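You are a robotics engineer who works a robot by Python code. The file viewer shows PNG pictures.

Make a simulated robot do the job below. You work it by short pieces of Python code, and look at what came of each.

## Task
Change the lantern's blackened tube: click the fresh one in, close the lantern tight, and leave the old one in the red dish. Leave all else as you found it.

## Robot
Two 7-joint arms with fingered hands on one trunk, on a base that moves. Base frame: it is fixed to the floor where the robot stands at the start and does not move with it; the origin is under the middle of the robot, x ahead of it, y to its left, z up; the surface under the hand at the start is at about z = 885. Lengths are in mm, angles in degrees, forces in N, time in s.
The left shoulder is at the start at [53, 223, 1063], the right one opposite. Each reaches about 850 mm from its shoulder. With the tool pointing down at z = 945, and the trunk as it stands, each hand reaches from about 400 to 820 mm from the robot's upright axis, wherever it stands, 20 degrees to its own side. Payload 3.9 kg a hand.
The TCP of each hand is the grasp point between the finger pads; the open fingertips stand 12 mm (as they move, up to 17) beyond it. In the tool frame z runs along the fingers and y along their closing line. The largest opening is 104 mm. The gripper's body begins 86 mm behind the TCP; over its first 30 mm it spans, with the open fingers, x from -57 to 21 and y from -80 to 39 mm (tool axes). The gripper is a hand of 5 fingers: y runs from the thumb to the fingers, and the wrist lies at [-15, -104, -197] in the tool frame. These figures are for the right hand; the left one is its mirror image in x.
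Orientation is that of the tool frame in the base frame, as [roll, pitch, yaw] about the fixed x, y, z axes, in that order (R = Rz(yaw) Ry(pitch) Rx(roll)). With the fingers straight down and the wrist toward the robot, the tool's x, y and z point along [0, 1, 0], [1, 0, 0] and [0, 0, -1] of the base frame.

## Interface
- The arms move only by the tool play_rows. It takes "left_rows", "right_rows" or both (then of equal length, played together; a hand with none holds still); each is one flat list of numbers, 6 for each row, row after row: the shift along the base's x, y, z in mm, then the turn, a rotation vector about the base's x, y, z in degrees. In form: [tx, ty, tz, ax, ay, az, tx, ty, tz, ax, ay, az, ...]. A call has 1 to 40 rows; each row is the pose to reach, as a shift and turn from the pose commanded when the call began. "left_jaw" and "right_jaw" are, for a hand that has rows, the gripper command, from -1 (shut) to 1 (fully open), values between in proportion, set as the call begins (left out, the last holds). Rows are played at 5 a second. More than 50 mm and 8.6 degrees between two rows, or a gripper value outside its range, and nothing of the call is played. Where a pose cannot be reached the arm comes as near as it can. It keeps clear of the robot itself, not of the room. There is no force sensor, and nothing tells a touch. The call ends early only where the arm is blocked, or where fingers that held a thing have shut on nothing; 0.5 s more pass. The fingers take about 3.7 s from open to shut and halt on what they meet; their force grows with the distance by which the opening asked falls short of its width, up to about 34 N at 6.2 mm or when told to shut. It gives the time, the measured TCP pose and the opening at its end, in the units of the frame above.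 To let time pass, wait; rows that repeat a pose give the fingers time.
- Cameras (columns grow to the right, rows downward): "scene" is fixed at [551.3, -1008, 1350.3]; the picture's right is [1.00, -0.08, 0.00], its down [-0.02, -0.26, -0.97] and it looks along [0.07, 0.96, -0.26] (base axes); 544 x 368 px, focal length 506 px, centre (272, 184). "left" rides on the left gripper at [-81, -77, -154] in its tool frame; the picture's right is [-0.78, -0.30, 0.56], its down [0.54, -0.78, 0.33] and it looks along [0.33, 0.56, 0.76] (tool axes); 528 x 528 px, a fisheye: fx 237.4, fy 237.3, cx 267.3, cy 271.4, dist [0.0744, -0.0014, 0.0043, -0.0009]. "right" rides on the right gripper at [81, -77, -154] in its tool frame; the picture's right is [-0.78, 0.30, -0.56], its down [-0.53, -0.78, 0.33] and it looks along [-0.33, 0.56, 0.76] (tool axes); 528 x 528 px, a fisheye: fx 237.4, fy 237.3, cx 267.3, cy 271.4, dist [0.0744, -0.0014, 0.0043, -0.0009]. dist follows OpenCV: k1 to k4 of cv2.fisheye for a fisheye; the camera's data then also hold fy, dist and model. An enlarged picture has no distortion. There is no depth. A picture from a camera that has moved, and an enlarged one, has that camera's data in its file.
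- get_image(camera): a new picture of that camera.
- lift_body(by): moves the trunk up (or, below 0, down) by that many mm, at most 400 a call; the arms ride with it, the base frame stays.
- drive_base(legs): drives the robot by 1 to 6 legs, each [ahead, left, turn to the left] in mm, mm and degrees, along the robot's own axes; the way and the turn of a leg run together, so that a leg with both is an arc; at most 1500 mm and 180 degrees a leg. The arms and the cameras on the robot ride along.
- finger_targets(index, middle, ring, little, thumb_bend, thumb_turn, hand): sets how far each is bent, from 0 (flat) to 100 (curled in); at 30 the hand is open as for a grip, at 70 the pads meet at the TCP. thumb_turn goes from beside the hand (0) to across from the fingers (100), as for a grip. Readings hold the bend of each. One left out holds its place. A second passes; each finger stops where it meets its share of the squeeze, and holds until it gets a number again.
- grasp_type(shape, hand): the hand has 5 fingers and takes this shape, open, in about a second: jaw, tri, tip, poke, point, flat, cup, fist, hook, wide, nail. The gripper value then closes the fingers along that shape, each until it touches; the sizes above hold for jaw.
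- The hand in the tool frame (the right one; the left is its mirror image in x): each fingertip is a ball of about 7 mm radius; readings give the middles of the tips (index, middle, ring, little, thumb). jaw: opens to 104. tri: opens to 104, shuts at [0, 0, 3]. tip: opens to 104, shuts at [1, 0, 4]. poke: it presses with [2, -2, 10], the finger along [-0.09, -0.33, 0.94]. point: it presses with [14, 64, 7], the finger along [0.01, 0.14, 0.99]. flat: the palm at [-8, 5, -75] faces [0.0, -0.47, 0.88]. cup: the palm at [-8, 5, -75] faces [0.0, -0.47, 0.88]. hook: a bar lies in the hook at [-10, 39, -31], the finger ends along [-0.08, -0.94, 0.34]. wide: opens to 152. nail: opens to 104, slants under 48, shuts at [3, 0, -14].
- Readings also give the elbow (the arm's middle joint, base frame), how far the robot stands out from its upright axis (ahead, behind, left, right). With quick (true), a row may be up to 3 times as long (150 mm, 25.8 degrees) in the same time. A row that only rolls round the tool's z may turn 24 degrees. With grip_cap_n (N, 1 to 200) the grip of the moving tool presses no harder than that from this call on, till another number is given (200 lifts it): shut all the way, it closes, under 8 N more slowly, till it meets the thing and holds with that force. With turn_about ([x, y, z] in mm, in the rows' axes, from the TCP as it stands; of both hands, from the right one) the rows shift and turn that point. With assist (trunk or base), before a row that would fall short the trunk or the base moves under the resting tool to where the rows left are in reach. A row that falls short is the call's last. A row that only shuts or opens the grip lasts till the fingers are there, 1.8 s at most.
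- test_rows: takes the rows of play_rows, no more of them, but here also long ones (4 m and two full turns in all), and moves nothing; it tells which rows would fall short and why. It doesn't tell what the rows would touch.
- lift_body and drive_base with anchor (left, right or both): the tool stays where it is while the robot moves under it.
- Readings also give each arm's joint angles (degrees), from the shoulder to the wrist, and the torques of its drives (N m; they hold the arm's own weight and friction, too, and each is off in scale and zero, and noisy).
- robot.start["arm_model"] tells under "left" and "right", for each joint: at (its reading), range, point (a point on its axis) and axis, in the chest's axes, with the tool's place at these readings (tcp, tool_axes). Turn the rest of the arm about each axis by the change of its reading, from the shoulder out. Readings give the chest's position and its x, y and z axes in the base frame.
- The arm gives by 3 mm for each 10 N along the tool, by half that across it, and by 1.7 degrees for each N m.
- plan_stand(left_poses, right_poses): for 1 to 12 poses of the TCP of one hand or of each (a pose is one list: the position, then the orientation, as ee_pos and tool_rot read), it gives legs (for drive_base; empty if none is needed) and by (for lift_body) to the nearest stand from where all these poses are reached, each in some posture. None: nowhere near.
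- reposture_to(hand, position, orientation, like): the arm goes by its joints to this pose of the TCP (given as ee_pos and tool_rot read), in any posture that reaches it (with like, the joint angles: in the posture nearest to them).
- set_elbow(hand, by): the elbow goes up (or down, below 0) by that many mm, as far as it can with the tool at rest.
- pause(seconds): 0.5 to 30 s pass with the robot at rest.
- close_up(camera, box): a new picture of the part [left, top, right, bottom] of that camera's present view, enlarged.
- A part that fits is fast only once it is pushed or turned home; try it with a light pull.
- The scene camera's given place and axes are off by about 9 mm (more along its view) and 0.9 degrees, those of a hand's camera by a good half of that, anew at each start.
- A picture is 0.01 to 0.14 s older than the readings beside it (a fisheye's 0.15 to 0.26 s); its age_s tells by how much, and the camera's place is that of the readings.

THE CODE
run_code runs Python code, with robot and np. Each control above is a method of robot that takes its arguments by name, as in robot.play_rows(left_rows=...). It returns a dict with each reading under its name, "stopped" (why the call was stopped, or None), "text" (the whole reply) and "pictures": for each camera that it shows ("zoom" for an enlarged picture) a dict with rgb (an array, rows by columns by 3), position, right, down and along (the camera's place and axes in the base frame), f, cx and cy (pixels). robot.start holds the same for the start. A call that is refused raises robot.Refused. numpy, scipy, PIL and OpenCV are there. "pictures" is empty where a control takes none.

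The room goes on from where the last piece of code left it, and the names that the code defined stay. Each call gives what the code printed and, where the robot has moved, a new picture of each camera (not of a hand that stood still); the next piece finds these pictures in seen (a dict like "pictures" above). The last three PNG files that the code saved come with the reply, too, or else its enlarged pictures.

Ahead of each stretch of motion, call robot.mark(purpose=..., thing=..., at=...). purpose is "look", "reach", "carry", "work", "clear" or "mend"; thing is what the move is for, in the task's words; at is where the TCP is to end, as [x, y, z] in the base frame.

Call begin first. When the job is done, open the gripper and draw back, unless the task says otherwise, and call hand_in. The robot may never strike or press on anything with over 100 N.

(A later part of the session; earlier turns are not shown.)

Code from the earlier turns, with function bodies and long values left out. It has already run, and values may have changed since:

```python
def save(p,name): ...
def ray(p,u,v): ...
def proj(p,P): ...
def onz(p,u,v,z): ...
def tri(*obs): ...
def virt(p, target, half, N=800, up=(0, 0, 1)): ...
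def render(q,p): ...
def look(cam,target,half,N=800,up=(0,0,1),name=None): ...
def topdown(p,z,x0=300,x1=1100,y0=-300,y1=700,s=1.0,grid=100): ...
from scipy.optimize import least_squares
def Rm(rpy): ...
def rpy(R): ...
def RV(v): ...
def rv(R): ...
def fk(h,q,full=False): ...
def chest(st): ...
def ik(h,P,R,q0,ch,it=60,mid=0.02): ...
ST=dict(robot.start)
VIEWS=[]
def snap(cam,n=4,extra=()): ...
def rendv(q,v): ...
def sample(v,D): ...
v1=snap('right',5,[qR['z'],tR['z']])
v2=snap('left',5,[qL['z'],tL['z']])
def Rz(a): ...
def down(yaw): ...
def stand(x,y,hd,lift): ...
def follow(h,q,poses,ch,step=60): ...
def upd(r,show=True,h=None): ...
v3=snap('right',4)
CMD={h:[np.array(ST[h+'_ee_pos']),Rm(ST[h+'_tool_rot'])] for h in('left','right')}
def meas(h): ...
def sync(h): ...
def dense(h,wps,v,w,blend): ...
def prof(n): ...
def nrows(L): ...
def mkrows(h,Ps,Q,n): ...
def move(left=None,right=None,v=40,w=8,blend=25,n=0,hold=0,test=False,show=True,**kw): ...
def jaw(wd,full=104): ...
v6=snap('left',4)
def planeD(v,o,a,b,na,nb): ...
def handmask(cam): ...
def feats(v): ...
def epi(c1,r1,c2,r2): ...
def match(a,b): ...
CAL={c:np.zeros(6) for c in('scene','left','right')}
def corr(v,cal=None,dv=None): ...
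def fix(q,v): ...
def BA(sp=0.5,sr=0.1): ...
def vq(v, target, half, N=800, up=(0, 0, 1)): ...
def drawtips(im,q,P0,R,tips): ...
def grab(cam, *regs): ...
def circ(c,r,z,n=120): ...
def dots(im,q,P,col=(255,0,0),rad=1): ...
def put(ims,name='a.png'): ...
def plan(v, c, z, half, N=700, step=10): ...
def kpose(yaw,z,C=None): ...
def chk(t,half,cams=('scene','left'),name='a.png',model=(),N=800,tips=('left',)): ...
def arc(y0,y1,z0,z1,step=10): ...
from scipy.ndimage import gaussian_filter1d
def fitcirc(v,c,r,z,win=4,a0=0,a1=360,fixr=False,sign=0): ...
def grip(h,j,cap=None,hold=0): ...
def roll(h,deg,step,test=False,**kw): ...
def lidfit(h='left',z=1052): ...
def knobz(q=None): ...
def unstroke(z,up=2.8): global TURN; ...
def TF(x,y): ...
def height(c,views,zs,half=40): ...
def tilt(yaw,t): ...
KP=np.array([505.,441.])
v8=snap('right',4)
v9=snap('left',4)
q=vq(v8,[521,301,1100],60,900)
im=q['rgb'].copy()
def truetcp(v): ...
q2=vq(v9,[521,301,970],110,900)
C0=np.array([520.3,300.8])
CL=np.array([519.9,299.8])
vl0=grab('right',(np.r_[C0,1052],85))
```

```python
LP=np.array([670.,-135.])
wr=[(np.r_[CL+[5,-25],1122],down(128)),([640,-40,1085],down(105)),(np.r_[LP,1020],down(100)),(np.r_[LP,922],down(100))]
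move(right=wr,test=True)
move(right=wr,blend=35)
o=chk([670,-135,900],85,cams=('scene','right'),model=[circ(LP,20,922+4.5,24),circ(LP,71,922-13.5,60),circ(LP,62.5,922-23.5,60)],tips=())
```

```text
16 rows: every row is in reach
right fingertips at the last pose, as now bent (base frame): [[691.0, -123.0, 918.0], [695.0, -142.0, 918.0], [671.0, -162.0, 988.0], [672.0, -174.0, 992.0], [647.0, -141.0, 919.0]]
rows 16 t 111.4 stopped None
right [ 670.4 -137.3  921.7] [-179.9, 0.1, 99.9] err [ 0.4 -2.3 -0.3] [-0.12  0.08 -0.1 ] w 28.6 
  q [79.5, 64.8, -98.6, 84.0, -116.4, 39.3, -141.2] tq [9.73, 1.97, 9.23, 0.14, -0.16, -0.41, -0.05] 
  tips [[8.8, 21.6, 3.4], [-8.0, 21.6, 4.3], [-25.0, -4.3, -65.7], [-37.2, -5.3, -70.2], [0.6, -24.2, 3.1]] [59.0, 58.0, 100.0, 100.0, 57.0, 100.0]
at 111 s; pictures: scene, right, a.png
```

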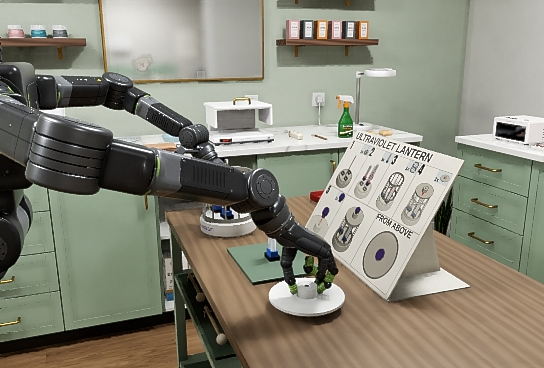

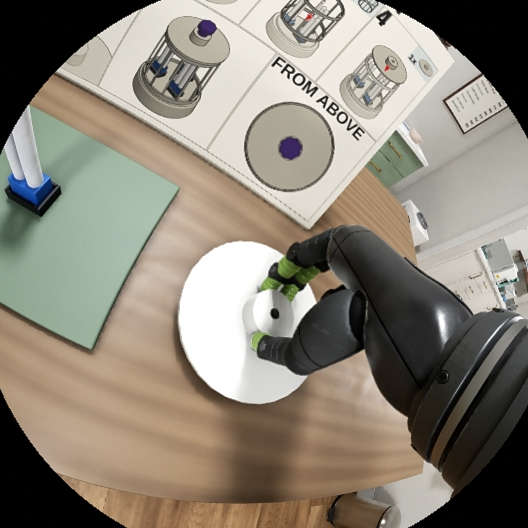

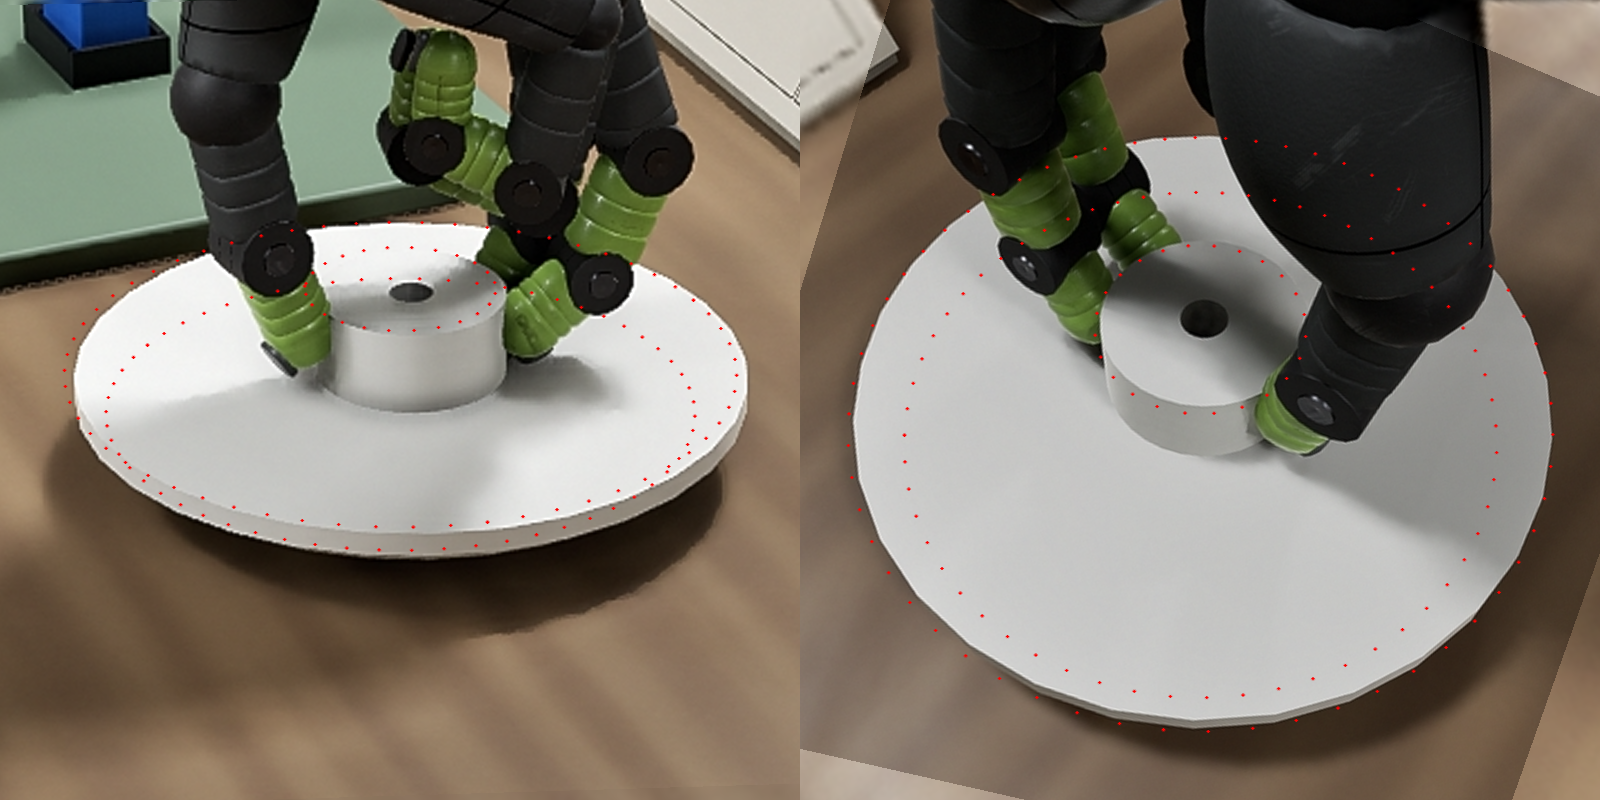

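```python
move(right=[(np.r_[LP,909.8],down(100))],v=6)
robot.mark(purpose='clear',thing='lantern lid',at=[670,-135,950])
grip('right',jaw(64))
vlid=grab('right',(np.r_[LP,896],85),([621,70,945],75));print(fitcirc(vlid,LP,71,896.3,sign=-1),fitcirc(vlid,LP,20,914.3),meas('right')[0])
robot.mark(purpose='reach',thing='lantern cage',at=[520,300,1036])
wr=[(np.r_[LP,1000],down(100)),([630,0,1100],down(110)),([520,300,1105],down(130))]
move(right=wr,blend=45,right_jaw=1)
r=upd(robot.grasp_type(shape='wide',hand='right'),h='right');print(ST['right_fingertips'],ST['right_bend'])
o=chk([521,301,1075],110,cams=('scene','right'),model=[circ(C0,68.5,1047.3,60),circ(C0,64,1047.3,60)],tips=('right',),N=900)
```

```text
rows 4 t 112.5 stopped None
right [ 669.9 -136.8  911.7] [-179.9, 0.0, 99.8] err [-0.1 -1.8  1.9] [-0.02  0.1  -0.2 ] w 28.6 
  q [78.2, 64.4, -98.8, 83.4, -117.3, 38.0, -140.3] tq [8.6, 2.96, 7.87, 0.58, -0.15, -0.33, -0.02] 
  tips [[8.8, 21.6, 3.4], [-8.0, 21.6, 4.3], [-25.0, -4.3, -65.7], [-37.2, -5.3, -70.2], [0.6, -24.2, 3.1]] [58.0, 58.0, 100.0, 100.0, 57.0, 100.0]
rows 1 t 113.9 stopped None
right [ 669.8 -138.   909.9] [-179.9, 0.0, 99.8] err [-0.2 -3.   0.1] [-0.02  0.1  -0.2 ] w 65.0 
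  q [78.1, 64.3, -98.8, 83.2, -117.3, 37.9, -140.4] tq [9.36, 3.35, 8.47, 0.4, -0.2, -0.38, -0.02] 
  tips [[9.0, 39.3, 3.8], [-8.9, 39.0, 4.3], [-26.1, -8.5, -57.9], [-36.7, -6.8, -63.1], [-1.2, -40.2, 2.4]] [45.0, 45.0, 97.0, 97.0, 45.0, 99.0]
[ 672.03 -138.25   71.95  144.  ] [ 672.26 -138.35   20.32  156.  ] [ 669.8 -138.   909.9]
rows 17 t 118.4 stopped None
right [ 519.7  298.3 1106.3] [-179.9, -0.3, 129.9] err [-0.3 -1.7  1.3] [ 0.17  0.27 -0.1 ] w 97.3 
  q [97.2, 19.5, -89.6, 94.3, -112.6, 68.9, -125.1] tq [11.76, 0.36, 8.9, -0.07, -0.44, -0.3, -0.02] 
  tips [[8.8, 58.3, 2.8], [-9.4, 58.6, 3.8], [-25.1, -7.0, -56.4], [-35.5, -7.4, -62.0], [0.5, -59.6, 0.8]] [30.0, 30.0, 95.0, 96.0, 34.0, 97.0]
t 119.6 stopped None
right [519.7, 298.6, 1106.3] [-179.9, -0.3, 129.9] w 149.7 q [97.2, 19.4, -89.6, 94.3, -112.6, 68.9, -125.2] tq [12.05, -0.23, 9.03, -0.34, -0.55, -0.32, -0.02]
[[6.3, 82.0, -12.8], [-11.3, 82.4, -12.7], [-28.5, 72.6, -10.6], [-46.5, 69.3, -28.0], [2.1, -83.2, -15.1]] [14.0, 16.0, 21.0, 14.0, 0.0, 100.0]
at 120 s; pictures: scene, right, a.png
```

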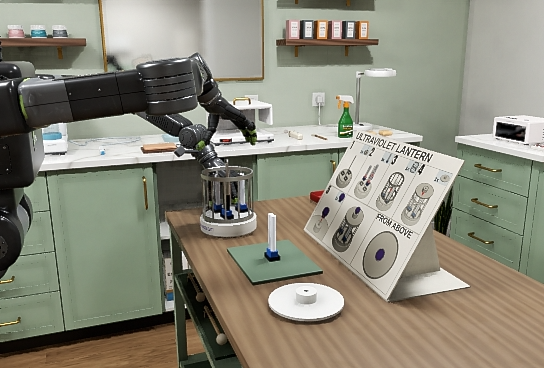

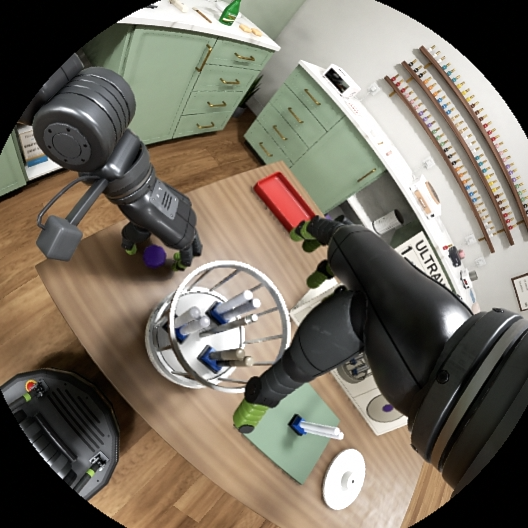

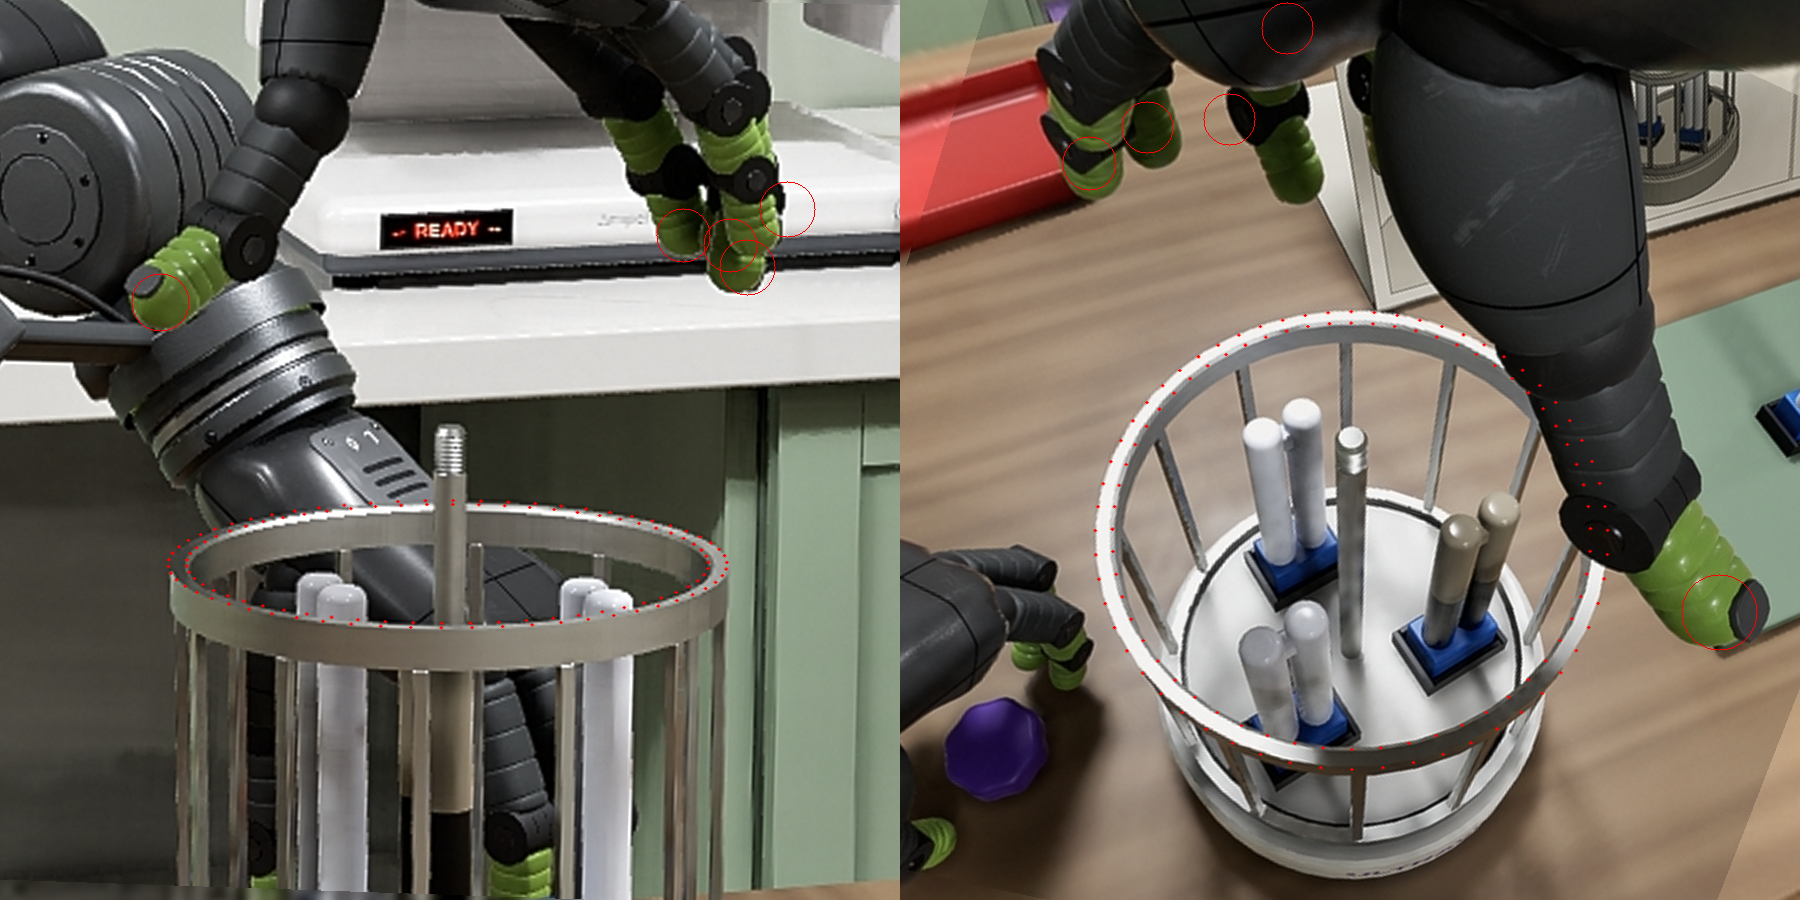

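```python
v10=snap('right',4)
for i in range(10):
    if i!=7:match(VIEWS[i],v10)
BA(0.9,0.12);print(truetcp(v10)[0],CMD['right'][0])
print(fitcirc(v10,C0,68.5,1047.3,win=2,a0=-60,a1=90),fitcirc(v10,C0,64,1047.3,win=2,a0=120,a1=260))
o=chk([521,301,1075],110,cams=('scene',),model=[circ(C0,68.5,1047.3,60),circ(C0,64,1047.3,60)],tips=('right',),N=900)
q10=vq(v10,[521,301,980],90,900)
put([o['scene']['rgb'],q10['rgb']])
```

```text
view 10 right 8.5 [500, 510, 509, 883, 892, 533, 530, 905, 918, 554, 553, 562]
0 10 {'floor': 10, 'card': 76, 'bg': 12}
1 10 {'table': 11, 'floor': 4, 'card': 54, 'bg': 102}
2 10 {'table': 22, 'floor': 22, 'card': 84, 'bg': 475}
3 10 {'table': 17, 'floor': 16, 'card': 50, 'bg': 137}
4 10 {'table': 23, 'floor': 20, 'card': 42, 'bg': 320}
5 10 {'table': 8, 'floor': 41, 'card': 40, 'bg': 164}
6 10 {'table': 31, 'floor': 37, 'bg': 5}
9 10 {'table': 4, 'floor': 5, 'bg': 137}
scene [-4.14  9.81  0.51  0.3   0.41  0.27] +- [4.18 2.91 5.9  0.14 0.14 0.21]
left [-0.63 14.46  0.18  0.28 -0.17  0.12] +- [0.68 0.72 5.81 0.08 0.08 0.19]
right [ 4.38 -1.81  0.68  0.17  0.05  0.23] +- [0.78 0.8  5.79 0.09 0.09 0.19]
0 scene [-0.03  0.08  0.    0.01  0.01  0.  ]
1 right [ 0.19 -0.69  0.43  0.02  0.03  0.02]
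2 left [ 0.71 -0.73  1.45 -0.01 -0.05  0.02]
3 right [-1.1  -0.33 -0.88 -0.01 -0.06  0.02]
4 left [ 0.14  0.08 -0.54  0.05 -0.01 -0.02]
5 left [-0.16 -0.2   0.11 -0.09  0.05 -0.01]
6 left [ 0.61 -0.02 -0.53 -0.03  0.    0.01]
8 right [ 0.56  1.18  0.3   0.01  0.02 -0.02]
9 left [-0.37  0.44 -0.49  0.05  0.01 -0.01]
10 right [-0.55  0.21  0.15 -0.03 -0.   -0.02]
median mrad 0.17962061503487348
[ 519.16  298.67 1106.47] [ 520.  300. 1105.]
[520.06 300.78  68.32 214.  ] [521.7  301.14  65.71 169.  ]
at 120 s; pictures: a.png
```

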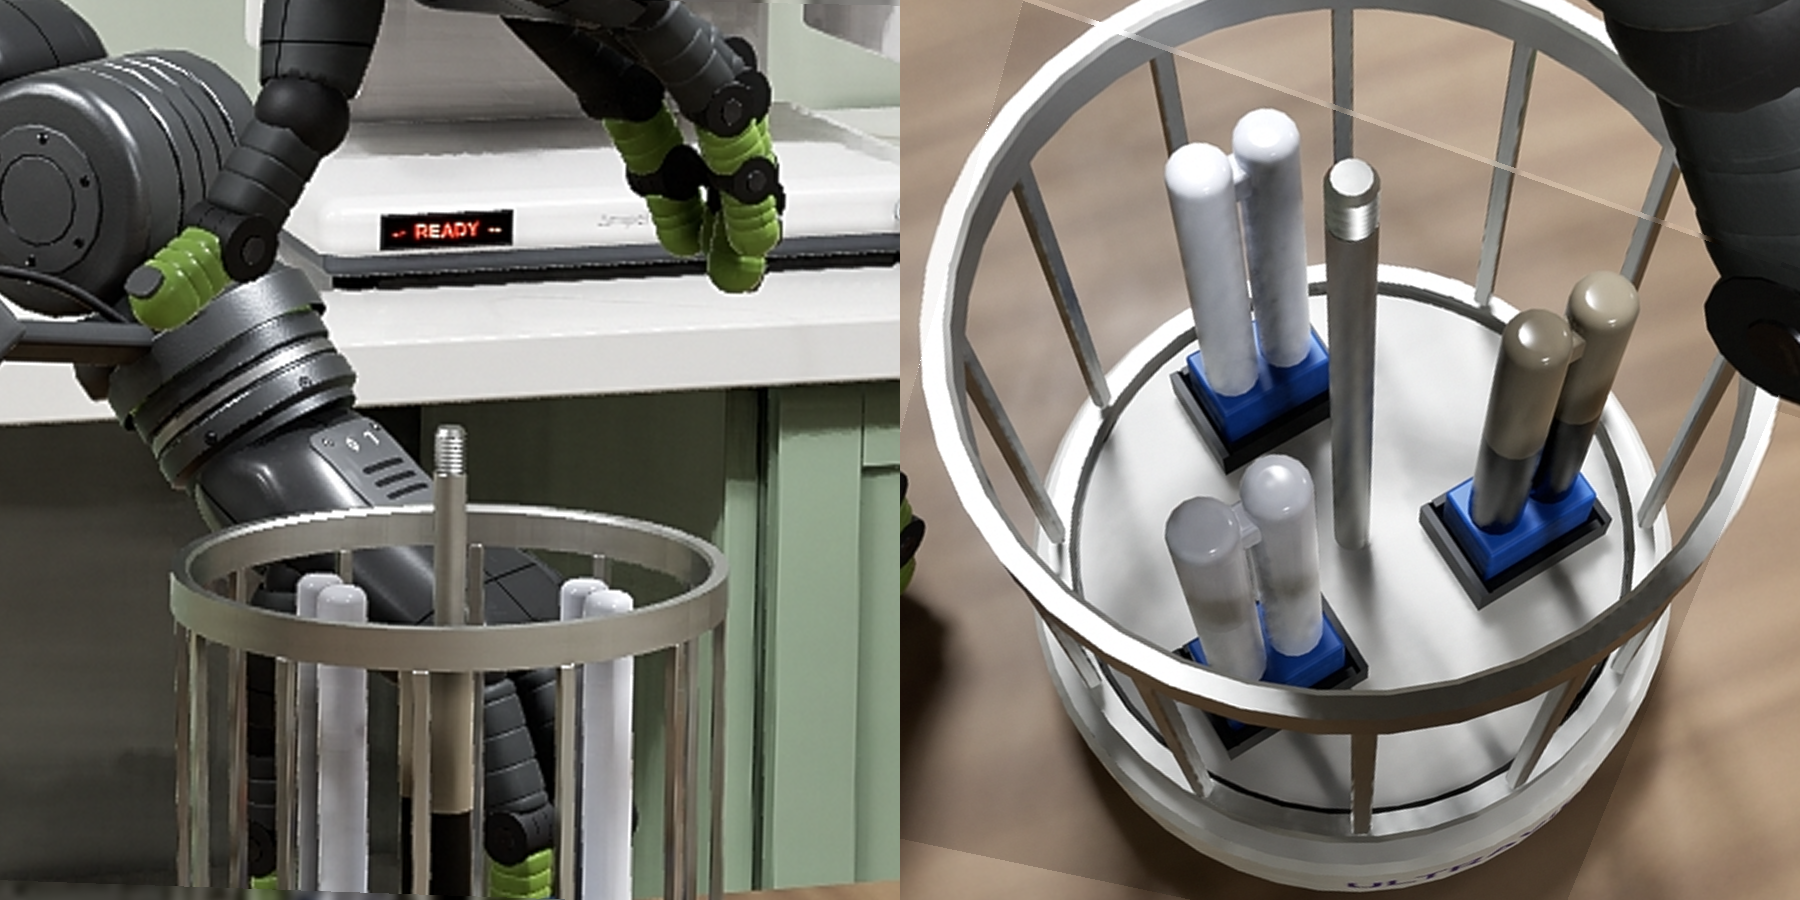

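```python
def cageR(yaw): return down(yaw)@RV([2,0,0])
CO=np.array([-2,2,-7.75])
def cpose(c,z,yaw): R=cageR(yaw);return (np.r_[c,z]-R@CO,R)
move(right=[cpose(C0+[0,.3],1043.2,130)],v=18)
o=chk([521,301,1050],90,cams=('scene','right'),model=[circ(C0,68.4,1047.3,60)],tips=('right',),N=950)
```

```text
rows 5 t 121.0 stopped None
right [ 517.5  298.8 1036. ] [-178.0, 0.0, 130.1] err [ 0.22 -2.37  0.48] [-0.   0.   0.1] w 151.1 
  q [91.1, 18.6, -93.8, 93.5, -118.3, 65.0, -123.1] tq [12.28, 0.28, 8.76, 0.27, -0.38, -0.25, -0.03] 
  tips [[6.0, 83.1, -14.4], [-11.4, 82.6, -13.5], [-27.6, 84.1, -17.5], [-45.6, 78.7, -37.9], [0.0, -83.8, -16.0]] [14.0, 16.0, 12.0, 0.0, 0.0, 100.0]
at 121 s; pictures: scene, right, a.png
```

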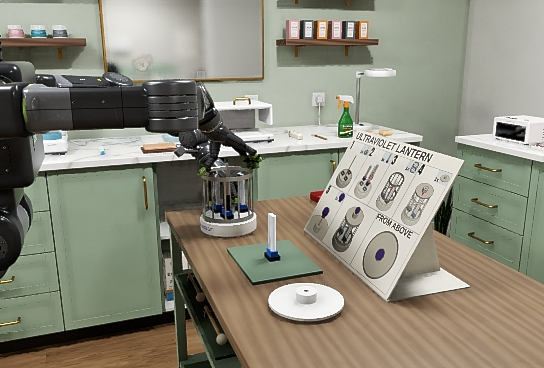

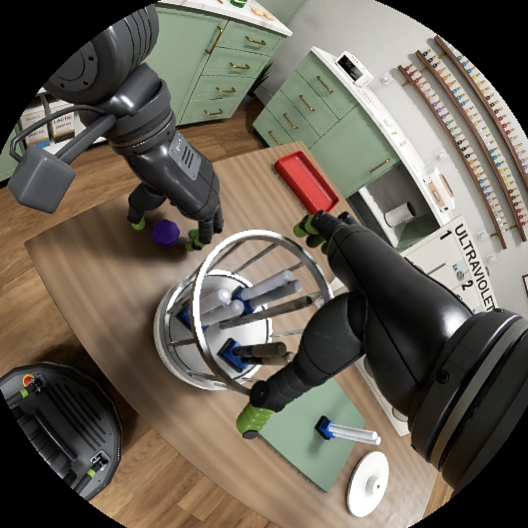

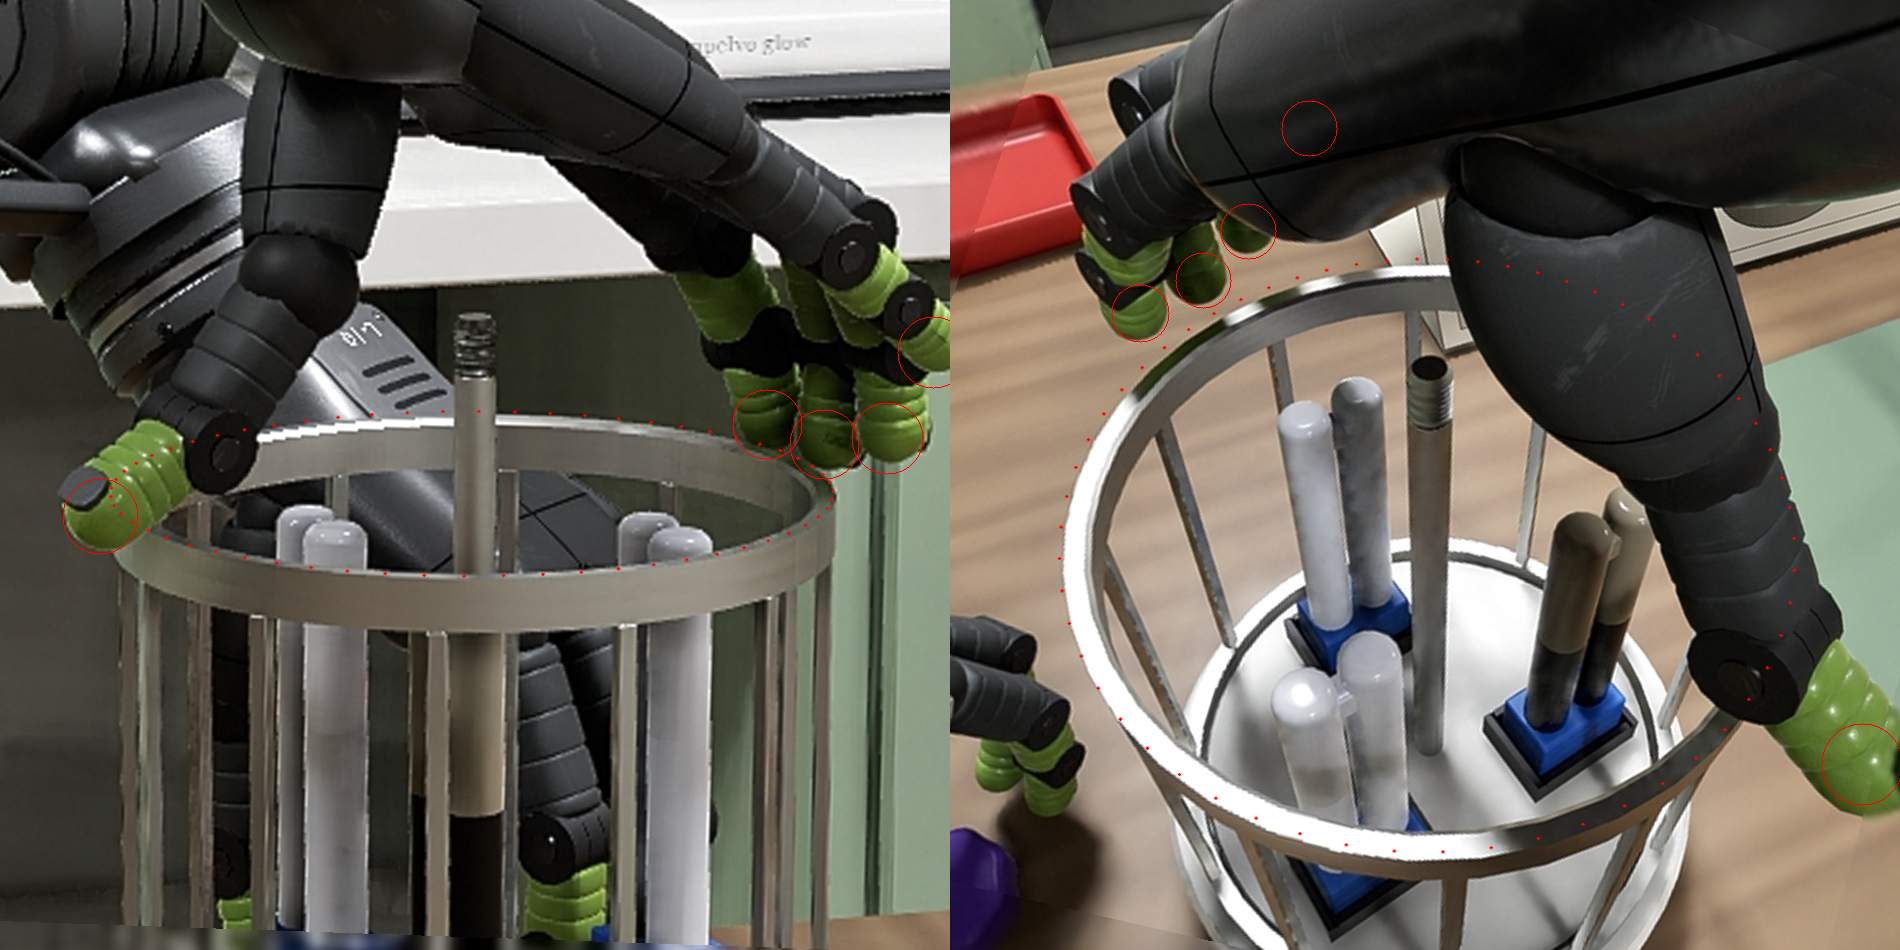

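```python
grip('right',-1,14)
o=chk([521,301,1050],90,cams=('scene','right'),model=[circ(C0,68.4,1047.3,60)],tips=('right',),N=950)
P,R=meas('right');T=P+np.array(ST['right_fingertips'])@R.T;print(T,np.linalg.norm(T[:,:2]-C0,axis=1))
o=chk([480,280,1040],60,cams=('left',),tips=('right',),N=800,name='b.png')
```

```text
rows 1 t 122.9 stopped None
right [ 518.8  299.1 1036.9] [-178.1, 0.1, 130.0] err [ 1.52 -2.07  1.38] [-0.01 -0.14  0.  ] w 131.2 
  q [91.2, 18.5, -93.7, 93.5, -118.3, 65.0, -123.1] tq [11.16, 0.39, 7.71, 0.61, -0.35, -0.11, -0.02] 
  tips [[5.9, 74.3, -8.9], [-11.1, 72.7, -4.7], [-28.0, 69.3, -4.3], [-42.6, 63.6, -25.4], [0.4, -71.2, -5.7]] [21.0, 22.0, 23.0, 22.0, 0.0, 100.0]
[[ 572.11  351.55 1043.32]
 [ 581.71  337.41 1039.21]
 [ 589.96  322.27 1038.95]
 [ 595.5   307.9  1060.25]
 [ 464.17  253.8  1044.96]] [72.53 71.49 72.89 75.53 73.21]
at 123 s; pictures: scene, right, a.png, b.png
```

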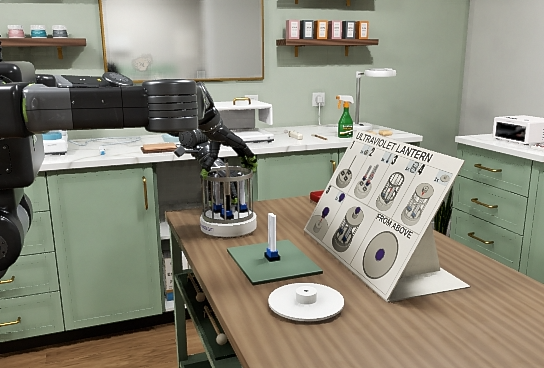

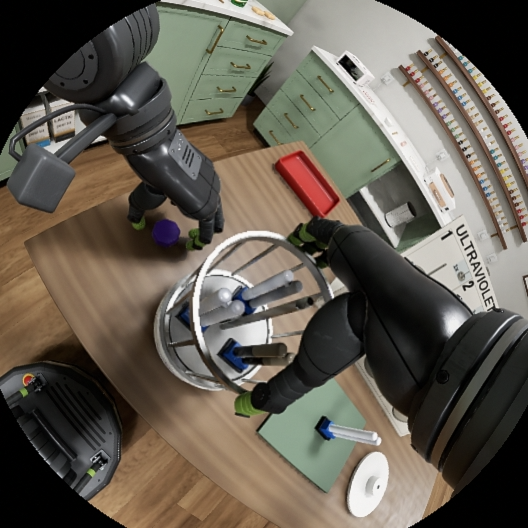

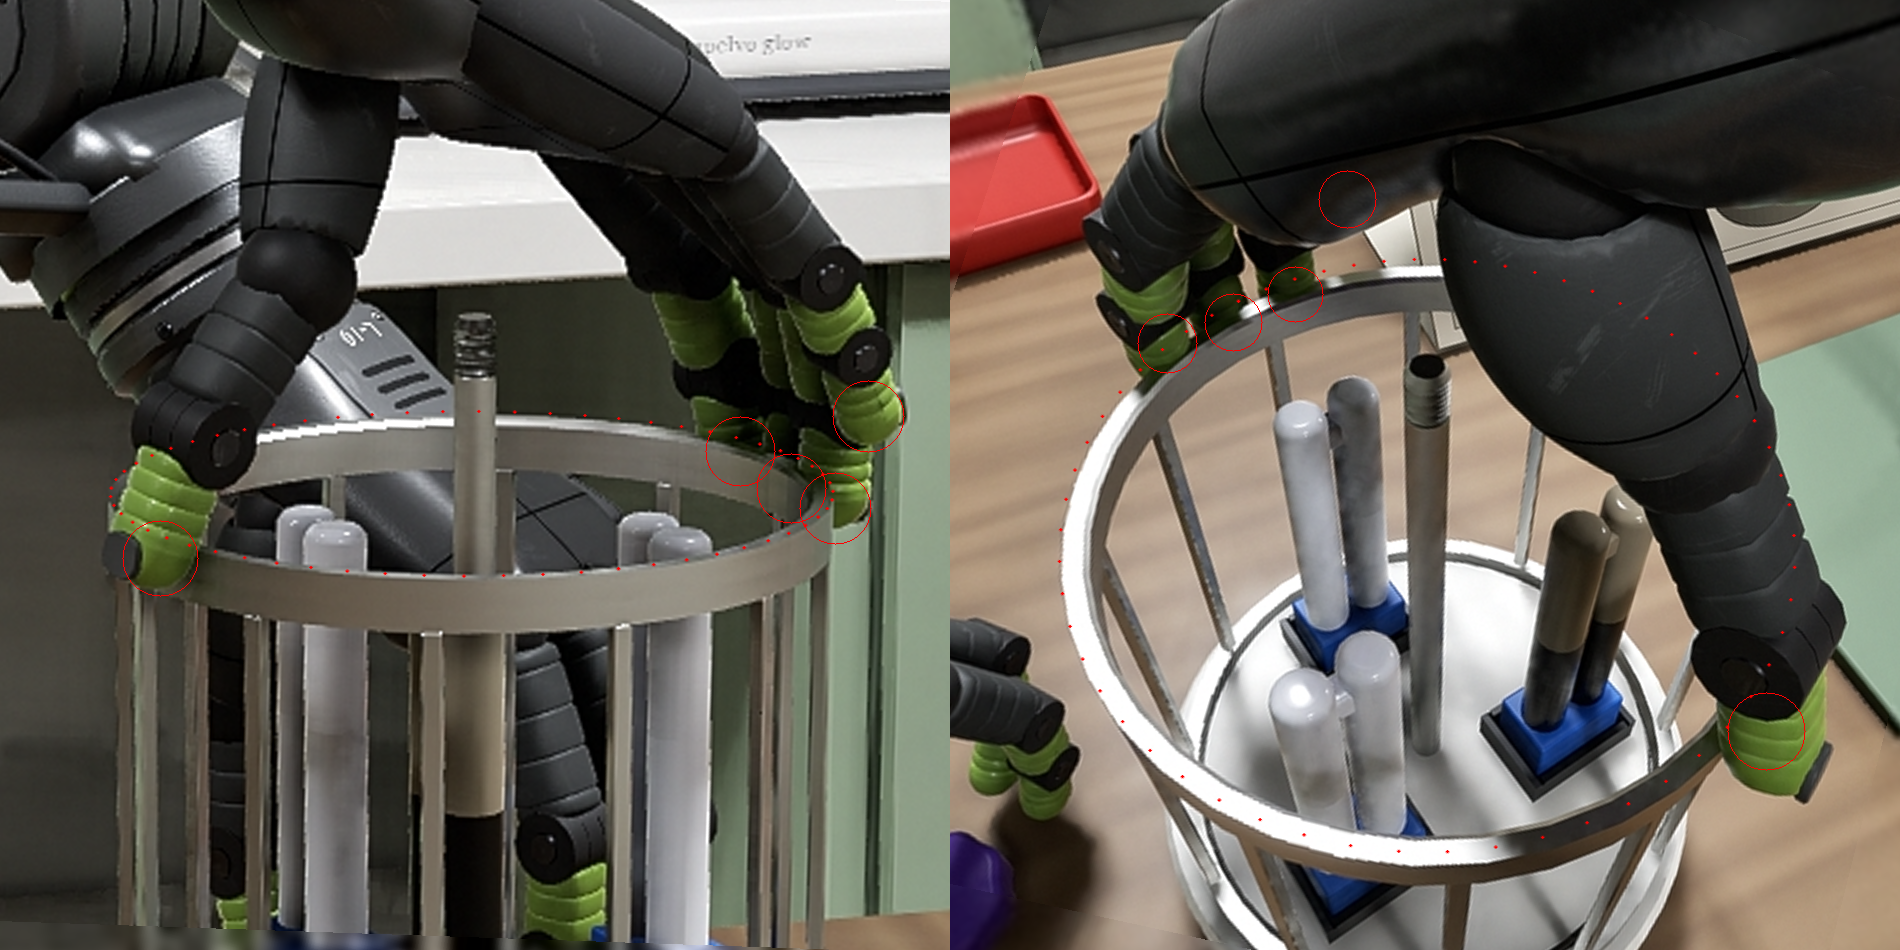

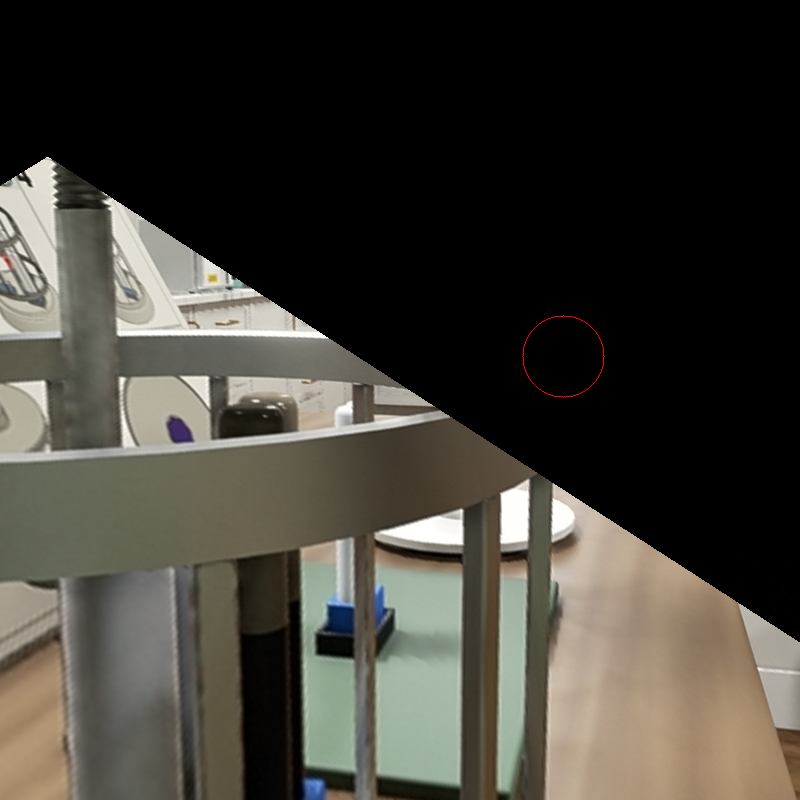

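```python
GP=np.array([655.,-320.])
robot.mark(purpose='carry',thing='lantern cage',at=[655,-320,1000])
PC0=CMD['right'][0].copy()
move(right=[(PC0+[0,0,30],None)],v=8)
o=chk([521,301,1000],125,cams=('scene','right'),model=[circ(C0,68.4,1077.3,60),circ(C0,68.4,951.5,60)],tips=(),N=950)
```

```text
rows 5 t 124.2 stopped stopped in row 5 (right hand): the held thing left the tool; the commanded pose is now the measured one
right [ 517.7  299.7 1064.9] [-178.1, 0.1, 130.0] err [ 0.42 -1.47 -0.62] [-0.01 -0.14  0.  ] w 114.9 
  q [93.7, 18.4, -92.1, 93.4, -115.2, 67.2, -124.3] tq [12.17, -0.71, 9.03, -0.27, -0.37, -0.22, -0.06] 
  tips [[6.0, 60.6, 0.1], [-10.3, 59.3, 1.6], [-27.2, 67.6, -4.1], [-42.9, 56.2, -18.4], [0.3, -51.1, 2.4]] [31.0, 30.0, 26.0, 30.0, 37.0, 98.0]
Traceback (most recent call last):
  File "code40", line 5, in <module>
    move(right=[(PC0+[0,0,30],None)],v=8)
    ~~~~^^^^^^^^^^^^^^^^^^^^^^^^^^^^^^^^^
  File "code9", line 56, in move
    if r['stopped']: raise RuntimeError('stopped: '+str(r['stopped']))
                     ^^^^^^^^^^^^^^^^^^^^^^^^^^^^^^^^^^^^^^^^^^^^^^^^^
RuntimeError: stopped: stopped in row 5 (right hand): the held thing left the tool; the commanded pose is now the measured one
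at 124 s; pictures: scene, right
```

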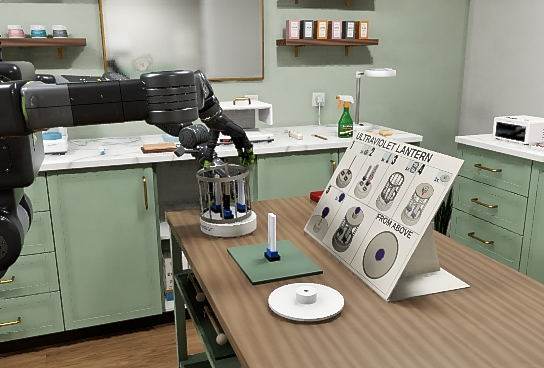

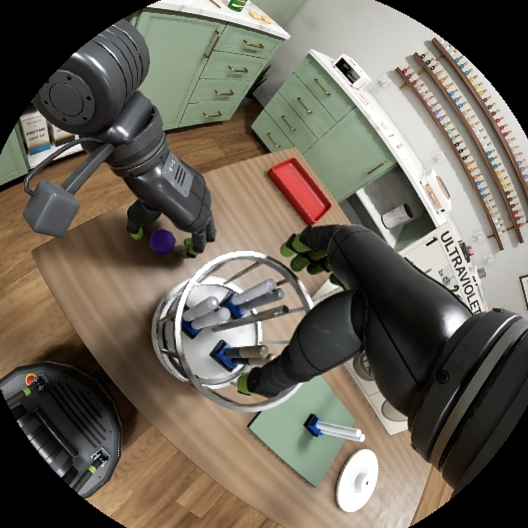

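```python
o=chk([521,301,1000],125,cams=('scene','right'),model=[circ(C0,68.4,1047.3,60),circ(C0,68.4,921.5,60)],tips=('right',),N=950)
o=chk([521,301,960],110,cams=('left',),model=[circ(C0,68.4,921.5,60)],tips=(),N=950,name='b.png')
```

```text
at 129 s; pictures: a.png, b.png
```

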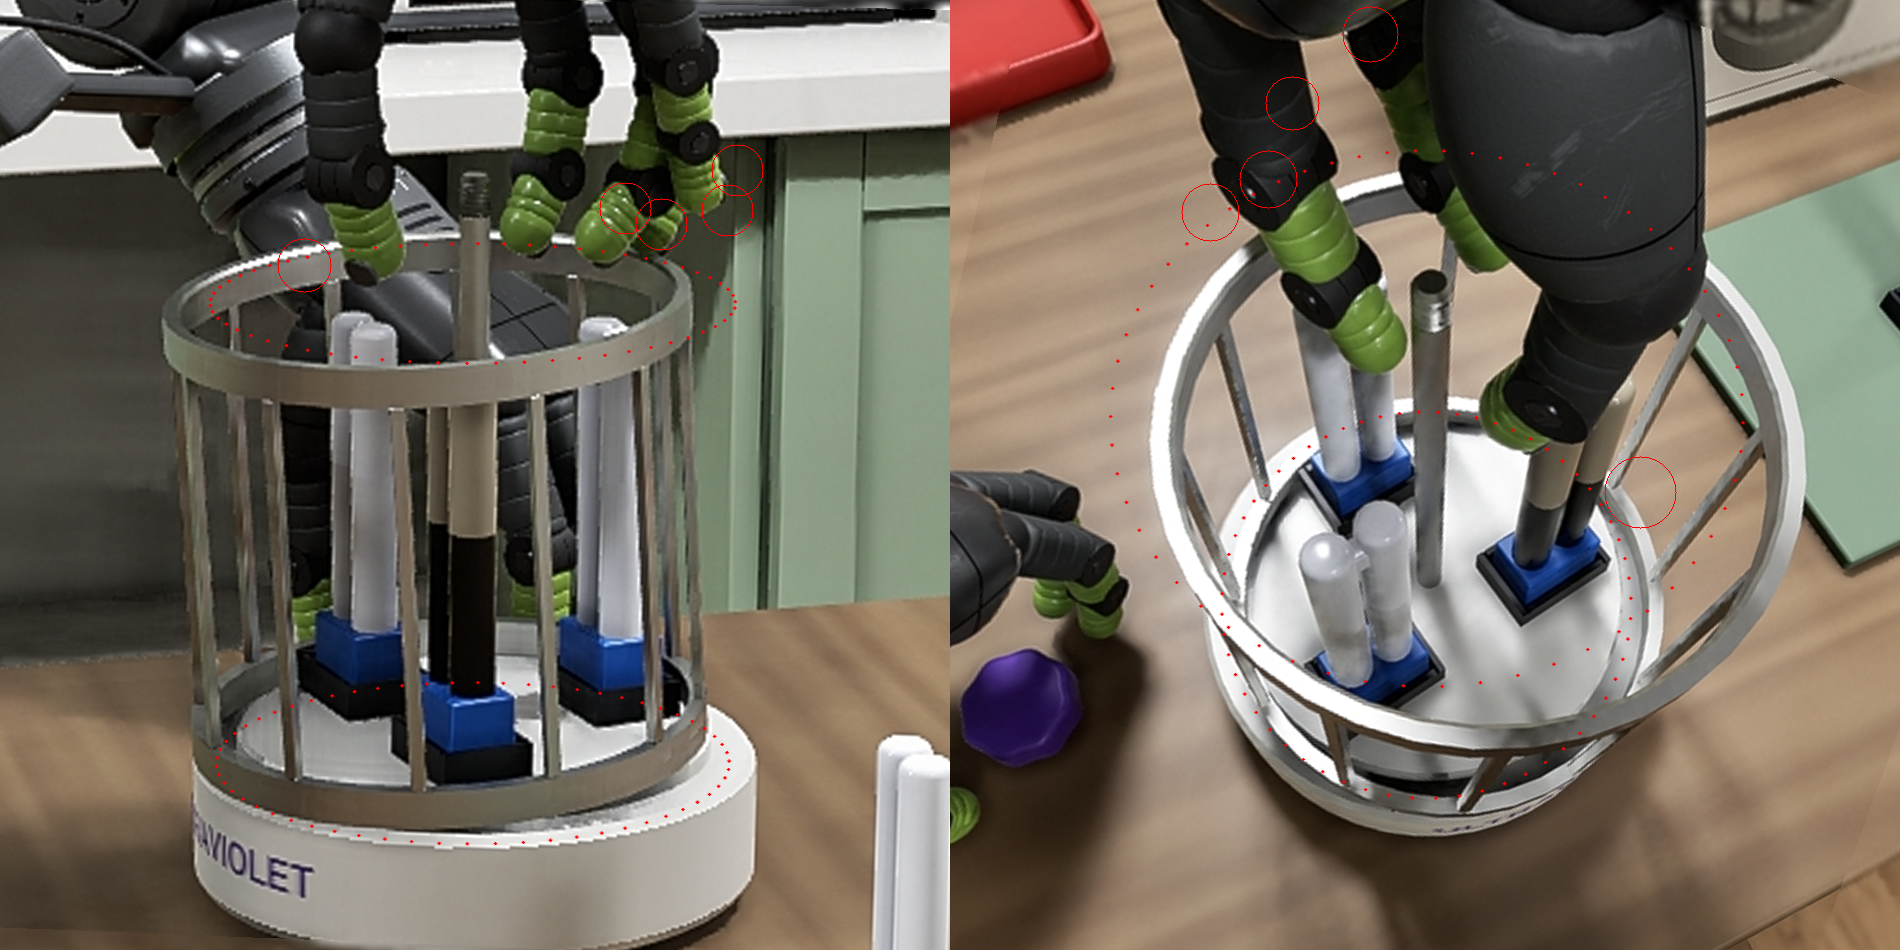

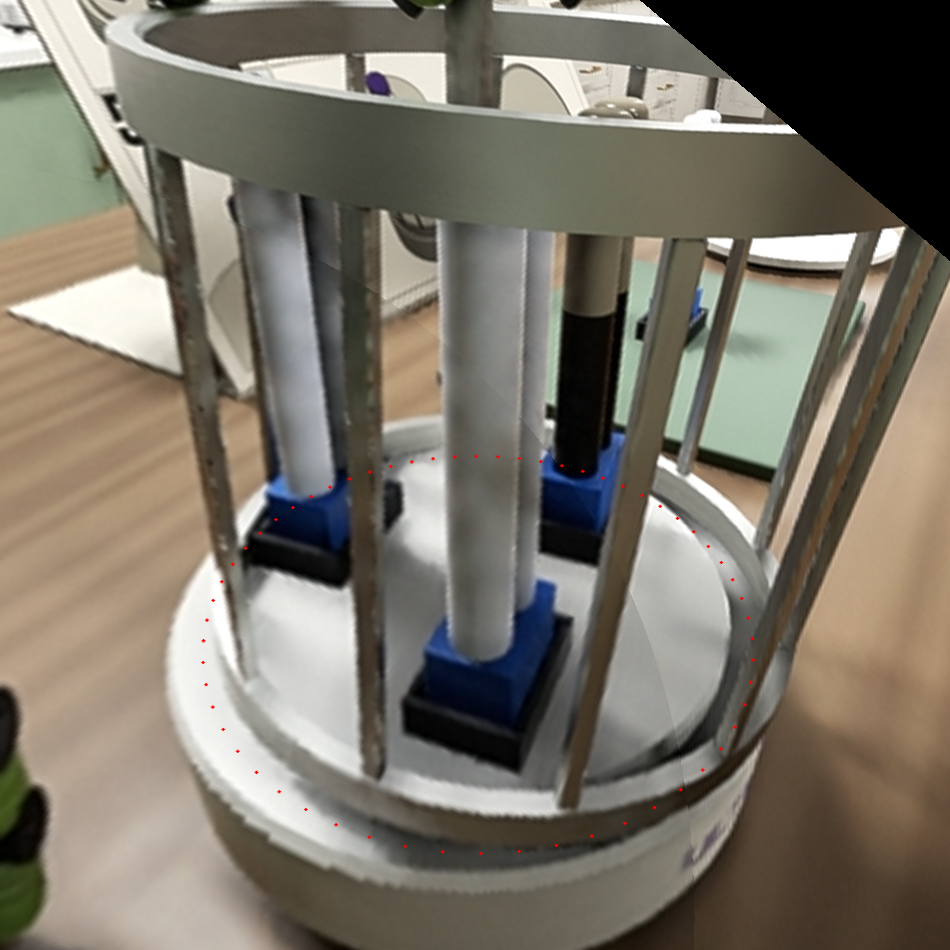

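```python
def axR(x): return RV([x[3],x[4],0])
def fit3d(views,x0,curves,wins=(3,1.5,.8),fixed=()):
    # x: centre xyz, tilt about x,y (deg). curves: (r,h,which) which: 'all','near','far'
    x=np.array(x0,float)
    for w in wins:
        obs=[]
        for v in views:
            pos,Q=corr(v)
            for r_,h_,wh in curves:
                a=np.linspace(0,2*np.pi,120,endpoint=False);L=np.c_[r_*np.cos(a),r_*np.sin(a),np.full(len(a),float(h_))];Tn=np.c_[-np.sin(a),np.cos(a),0*a]
                R=axR(x);P=L@R.T+x[:3];T=Tn@R.T;D=P-pos;dist=np.linalg.norm(D,axis=1,keepdims=True);D=D/dist
                Nn=np.cross(D,T);Nn/=np.linalg.norm(Nn,axis=1,keepdims=True);face=-(np.c_[np.cos(a),np.sin(a)]*D[:,:2]).sum(1)
                ok=np.ones(len(a),bool) if wh=='all' else (face>.05 if wh=='near' else face<-.05)
                s=np.arange(-w-.5,w+.5,.05);G=P[:,None]+s[None,:,None]*Nn[:,None]
                im=sample(v,(G-pos)@Q).astype(float);g=np.linalg.norm(gaussian_filter1d(im,4,axis=1,order=1),axis=2);g[:,:10]=0;g[:,-10:]=0
                k=g.argmax(1);ok&=(g.max(1)>1.0)&(im.sum(2).min(1)>0)&(k>10)&(k<len(s)-11)
                obs.append((L[ok],G[np.arange(len(a)),k][ok],Nn[ok]))
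        L,E,Nn=[np.vstack(o) for o in zip(*obs)]
        f=lambda y:np.r_[((L@axR(y).T+y[:3]-E)*Nn).sum(1)]
        fr=[i for i in range(5) if i not in fixed]
        def ff(z):
            y=x.copy();y[fr]=z;return f(y)
        x[fr]=least_squares(ff,x[fr],loss='cauchy',f_scale=w/4).x
    print('fit',x,'inliers',(abs(f(x))<.4).sum(),'of',len(L));return x
def circ3(x,r,h,n=60): return circ([0,0],r,h,n)@axR(x).T+x[:3]
vs=grab('scene',([515,295,1045],85),([515,295,930],85));vr=grab('right',([510,292,1040],90))
print(vr['p']['position'],meas('right')[0]+meas('right')[1]@[81,-77,-154])
CAGE=[(68.4,0,'all'),(64.3,0,'all'),(68.4,-10,'near'),(64.3,-10,'far'),(68.4,-125.5,'near'),(68.4,-115.5,'near')]
x0=[508.5,290.5,1049.5,2.5,-2.5]
xs=fit3d([vs],x0,CAGE,fixed=(1,));xr=fit3d([vr],x0,CAGE);xb=fit3d([vs,vr],xr,CAGE)
print('seated:');fit3d([v10],[520.3,300.8,1047.3,0,0],CAGE)
ims=[]
for v in(vs,vr):
    q=vq(v,[515,295,1000],115,900);im=q['rgb'].copy()
    for r_,h_,_ in CAGE:dots(im,q,circ3(xb,r_,h_))
    ims.append(im)
put(ims)
```

```text
[ 409.9  315.9 1222.3] [ 410.42  315.77 1221.23]
fit [ 508.88  290.5  1050.6     1.9    -2.84] inliers 236 of 314
fit [ 507.44  291.36 1050.07    1.79   -2.9 ] inliers 224 of 319
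fit [ 507.94  291.6  1049.97    1.56   -2.58] inliers 402 of 601
seated:
fit [ 520.38  301.03 1046.44   -0.17   -0.23] inliers 222 of 312
at 129 s; pictures: a.png
```

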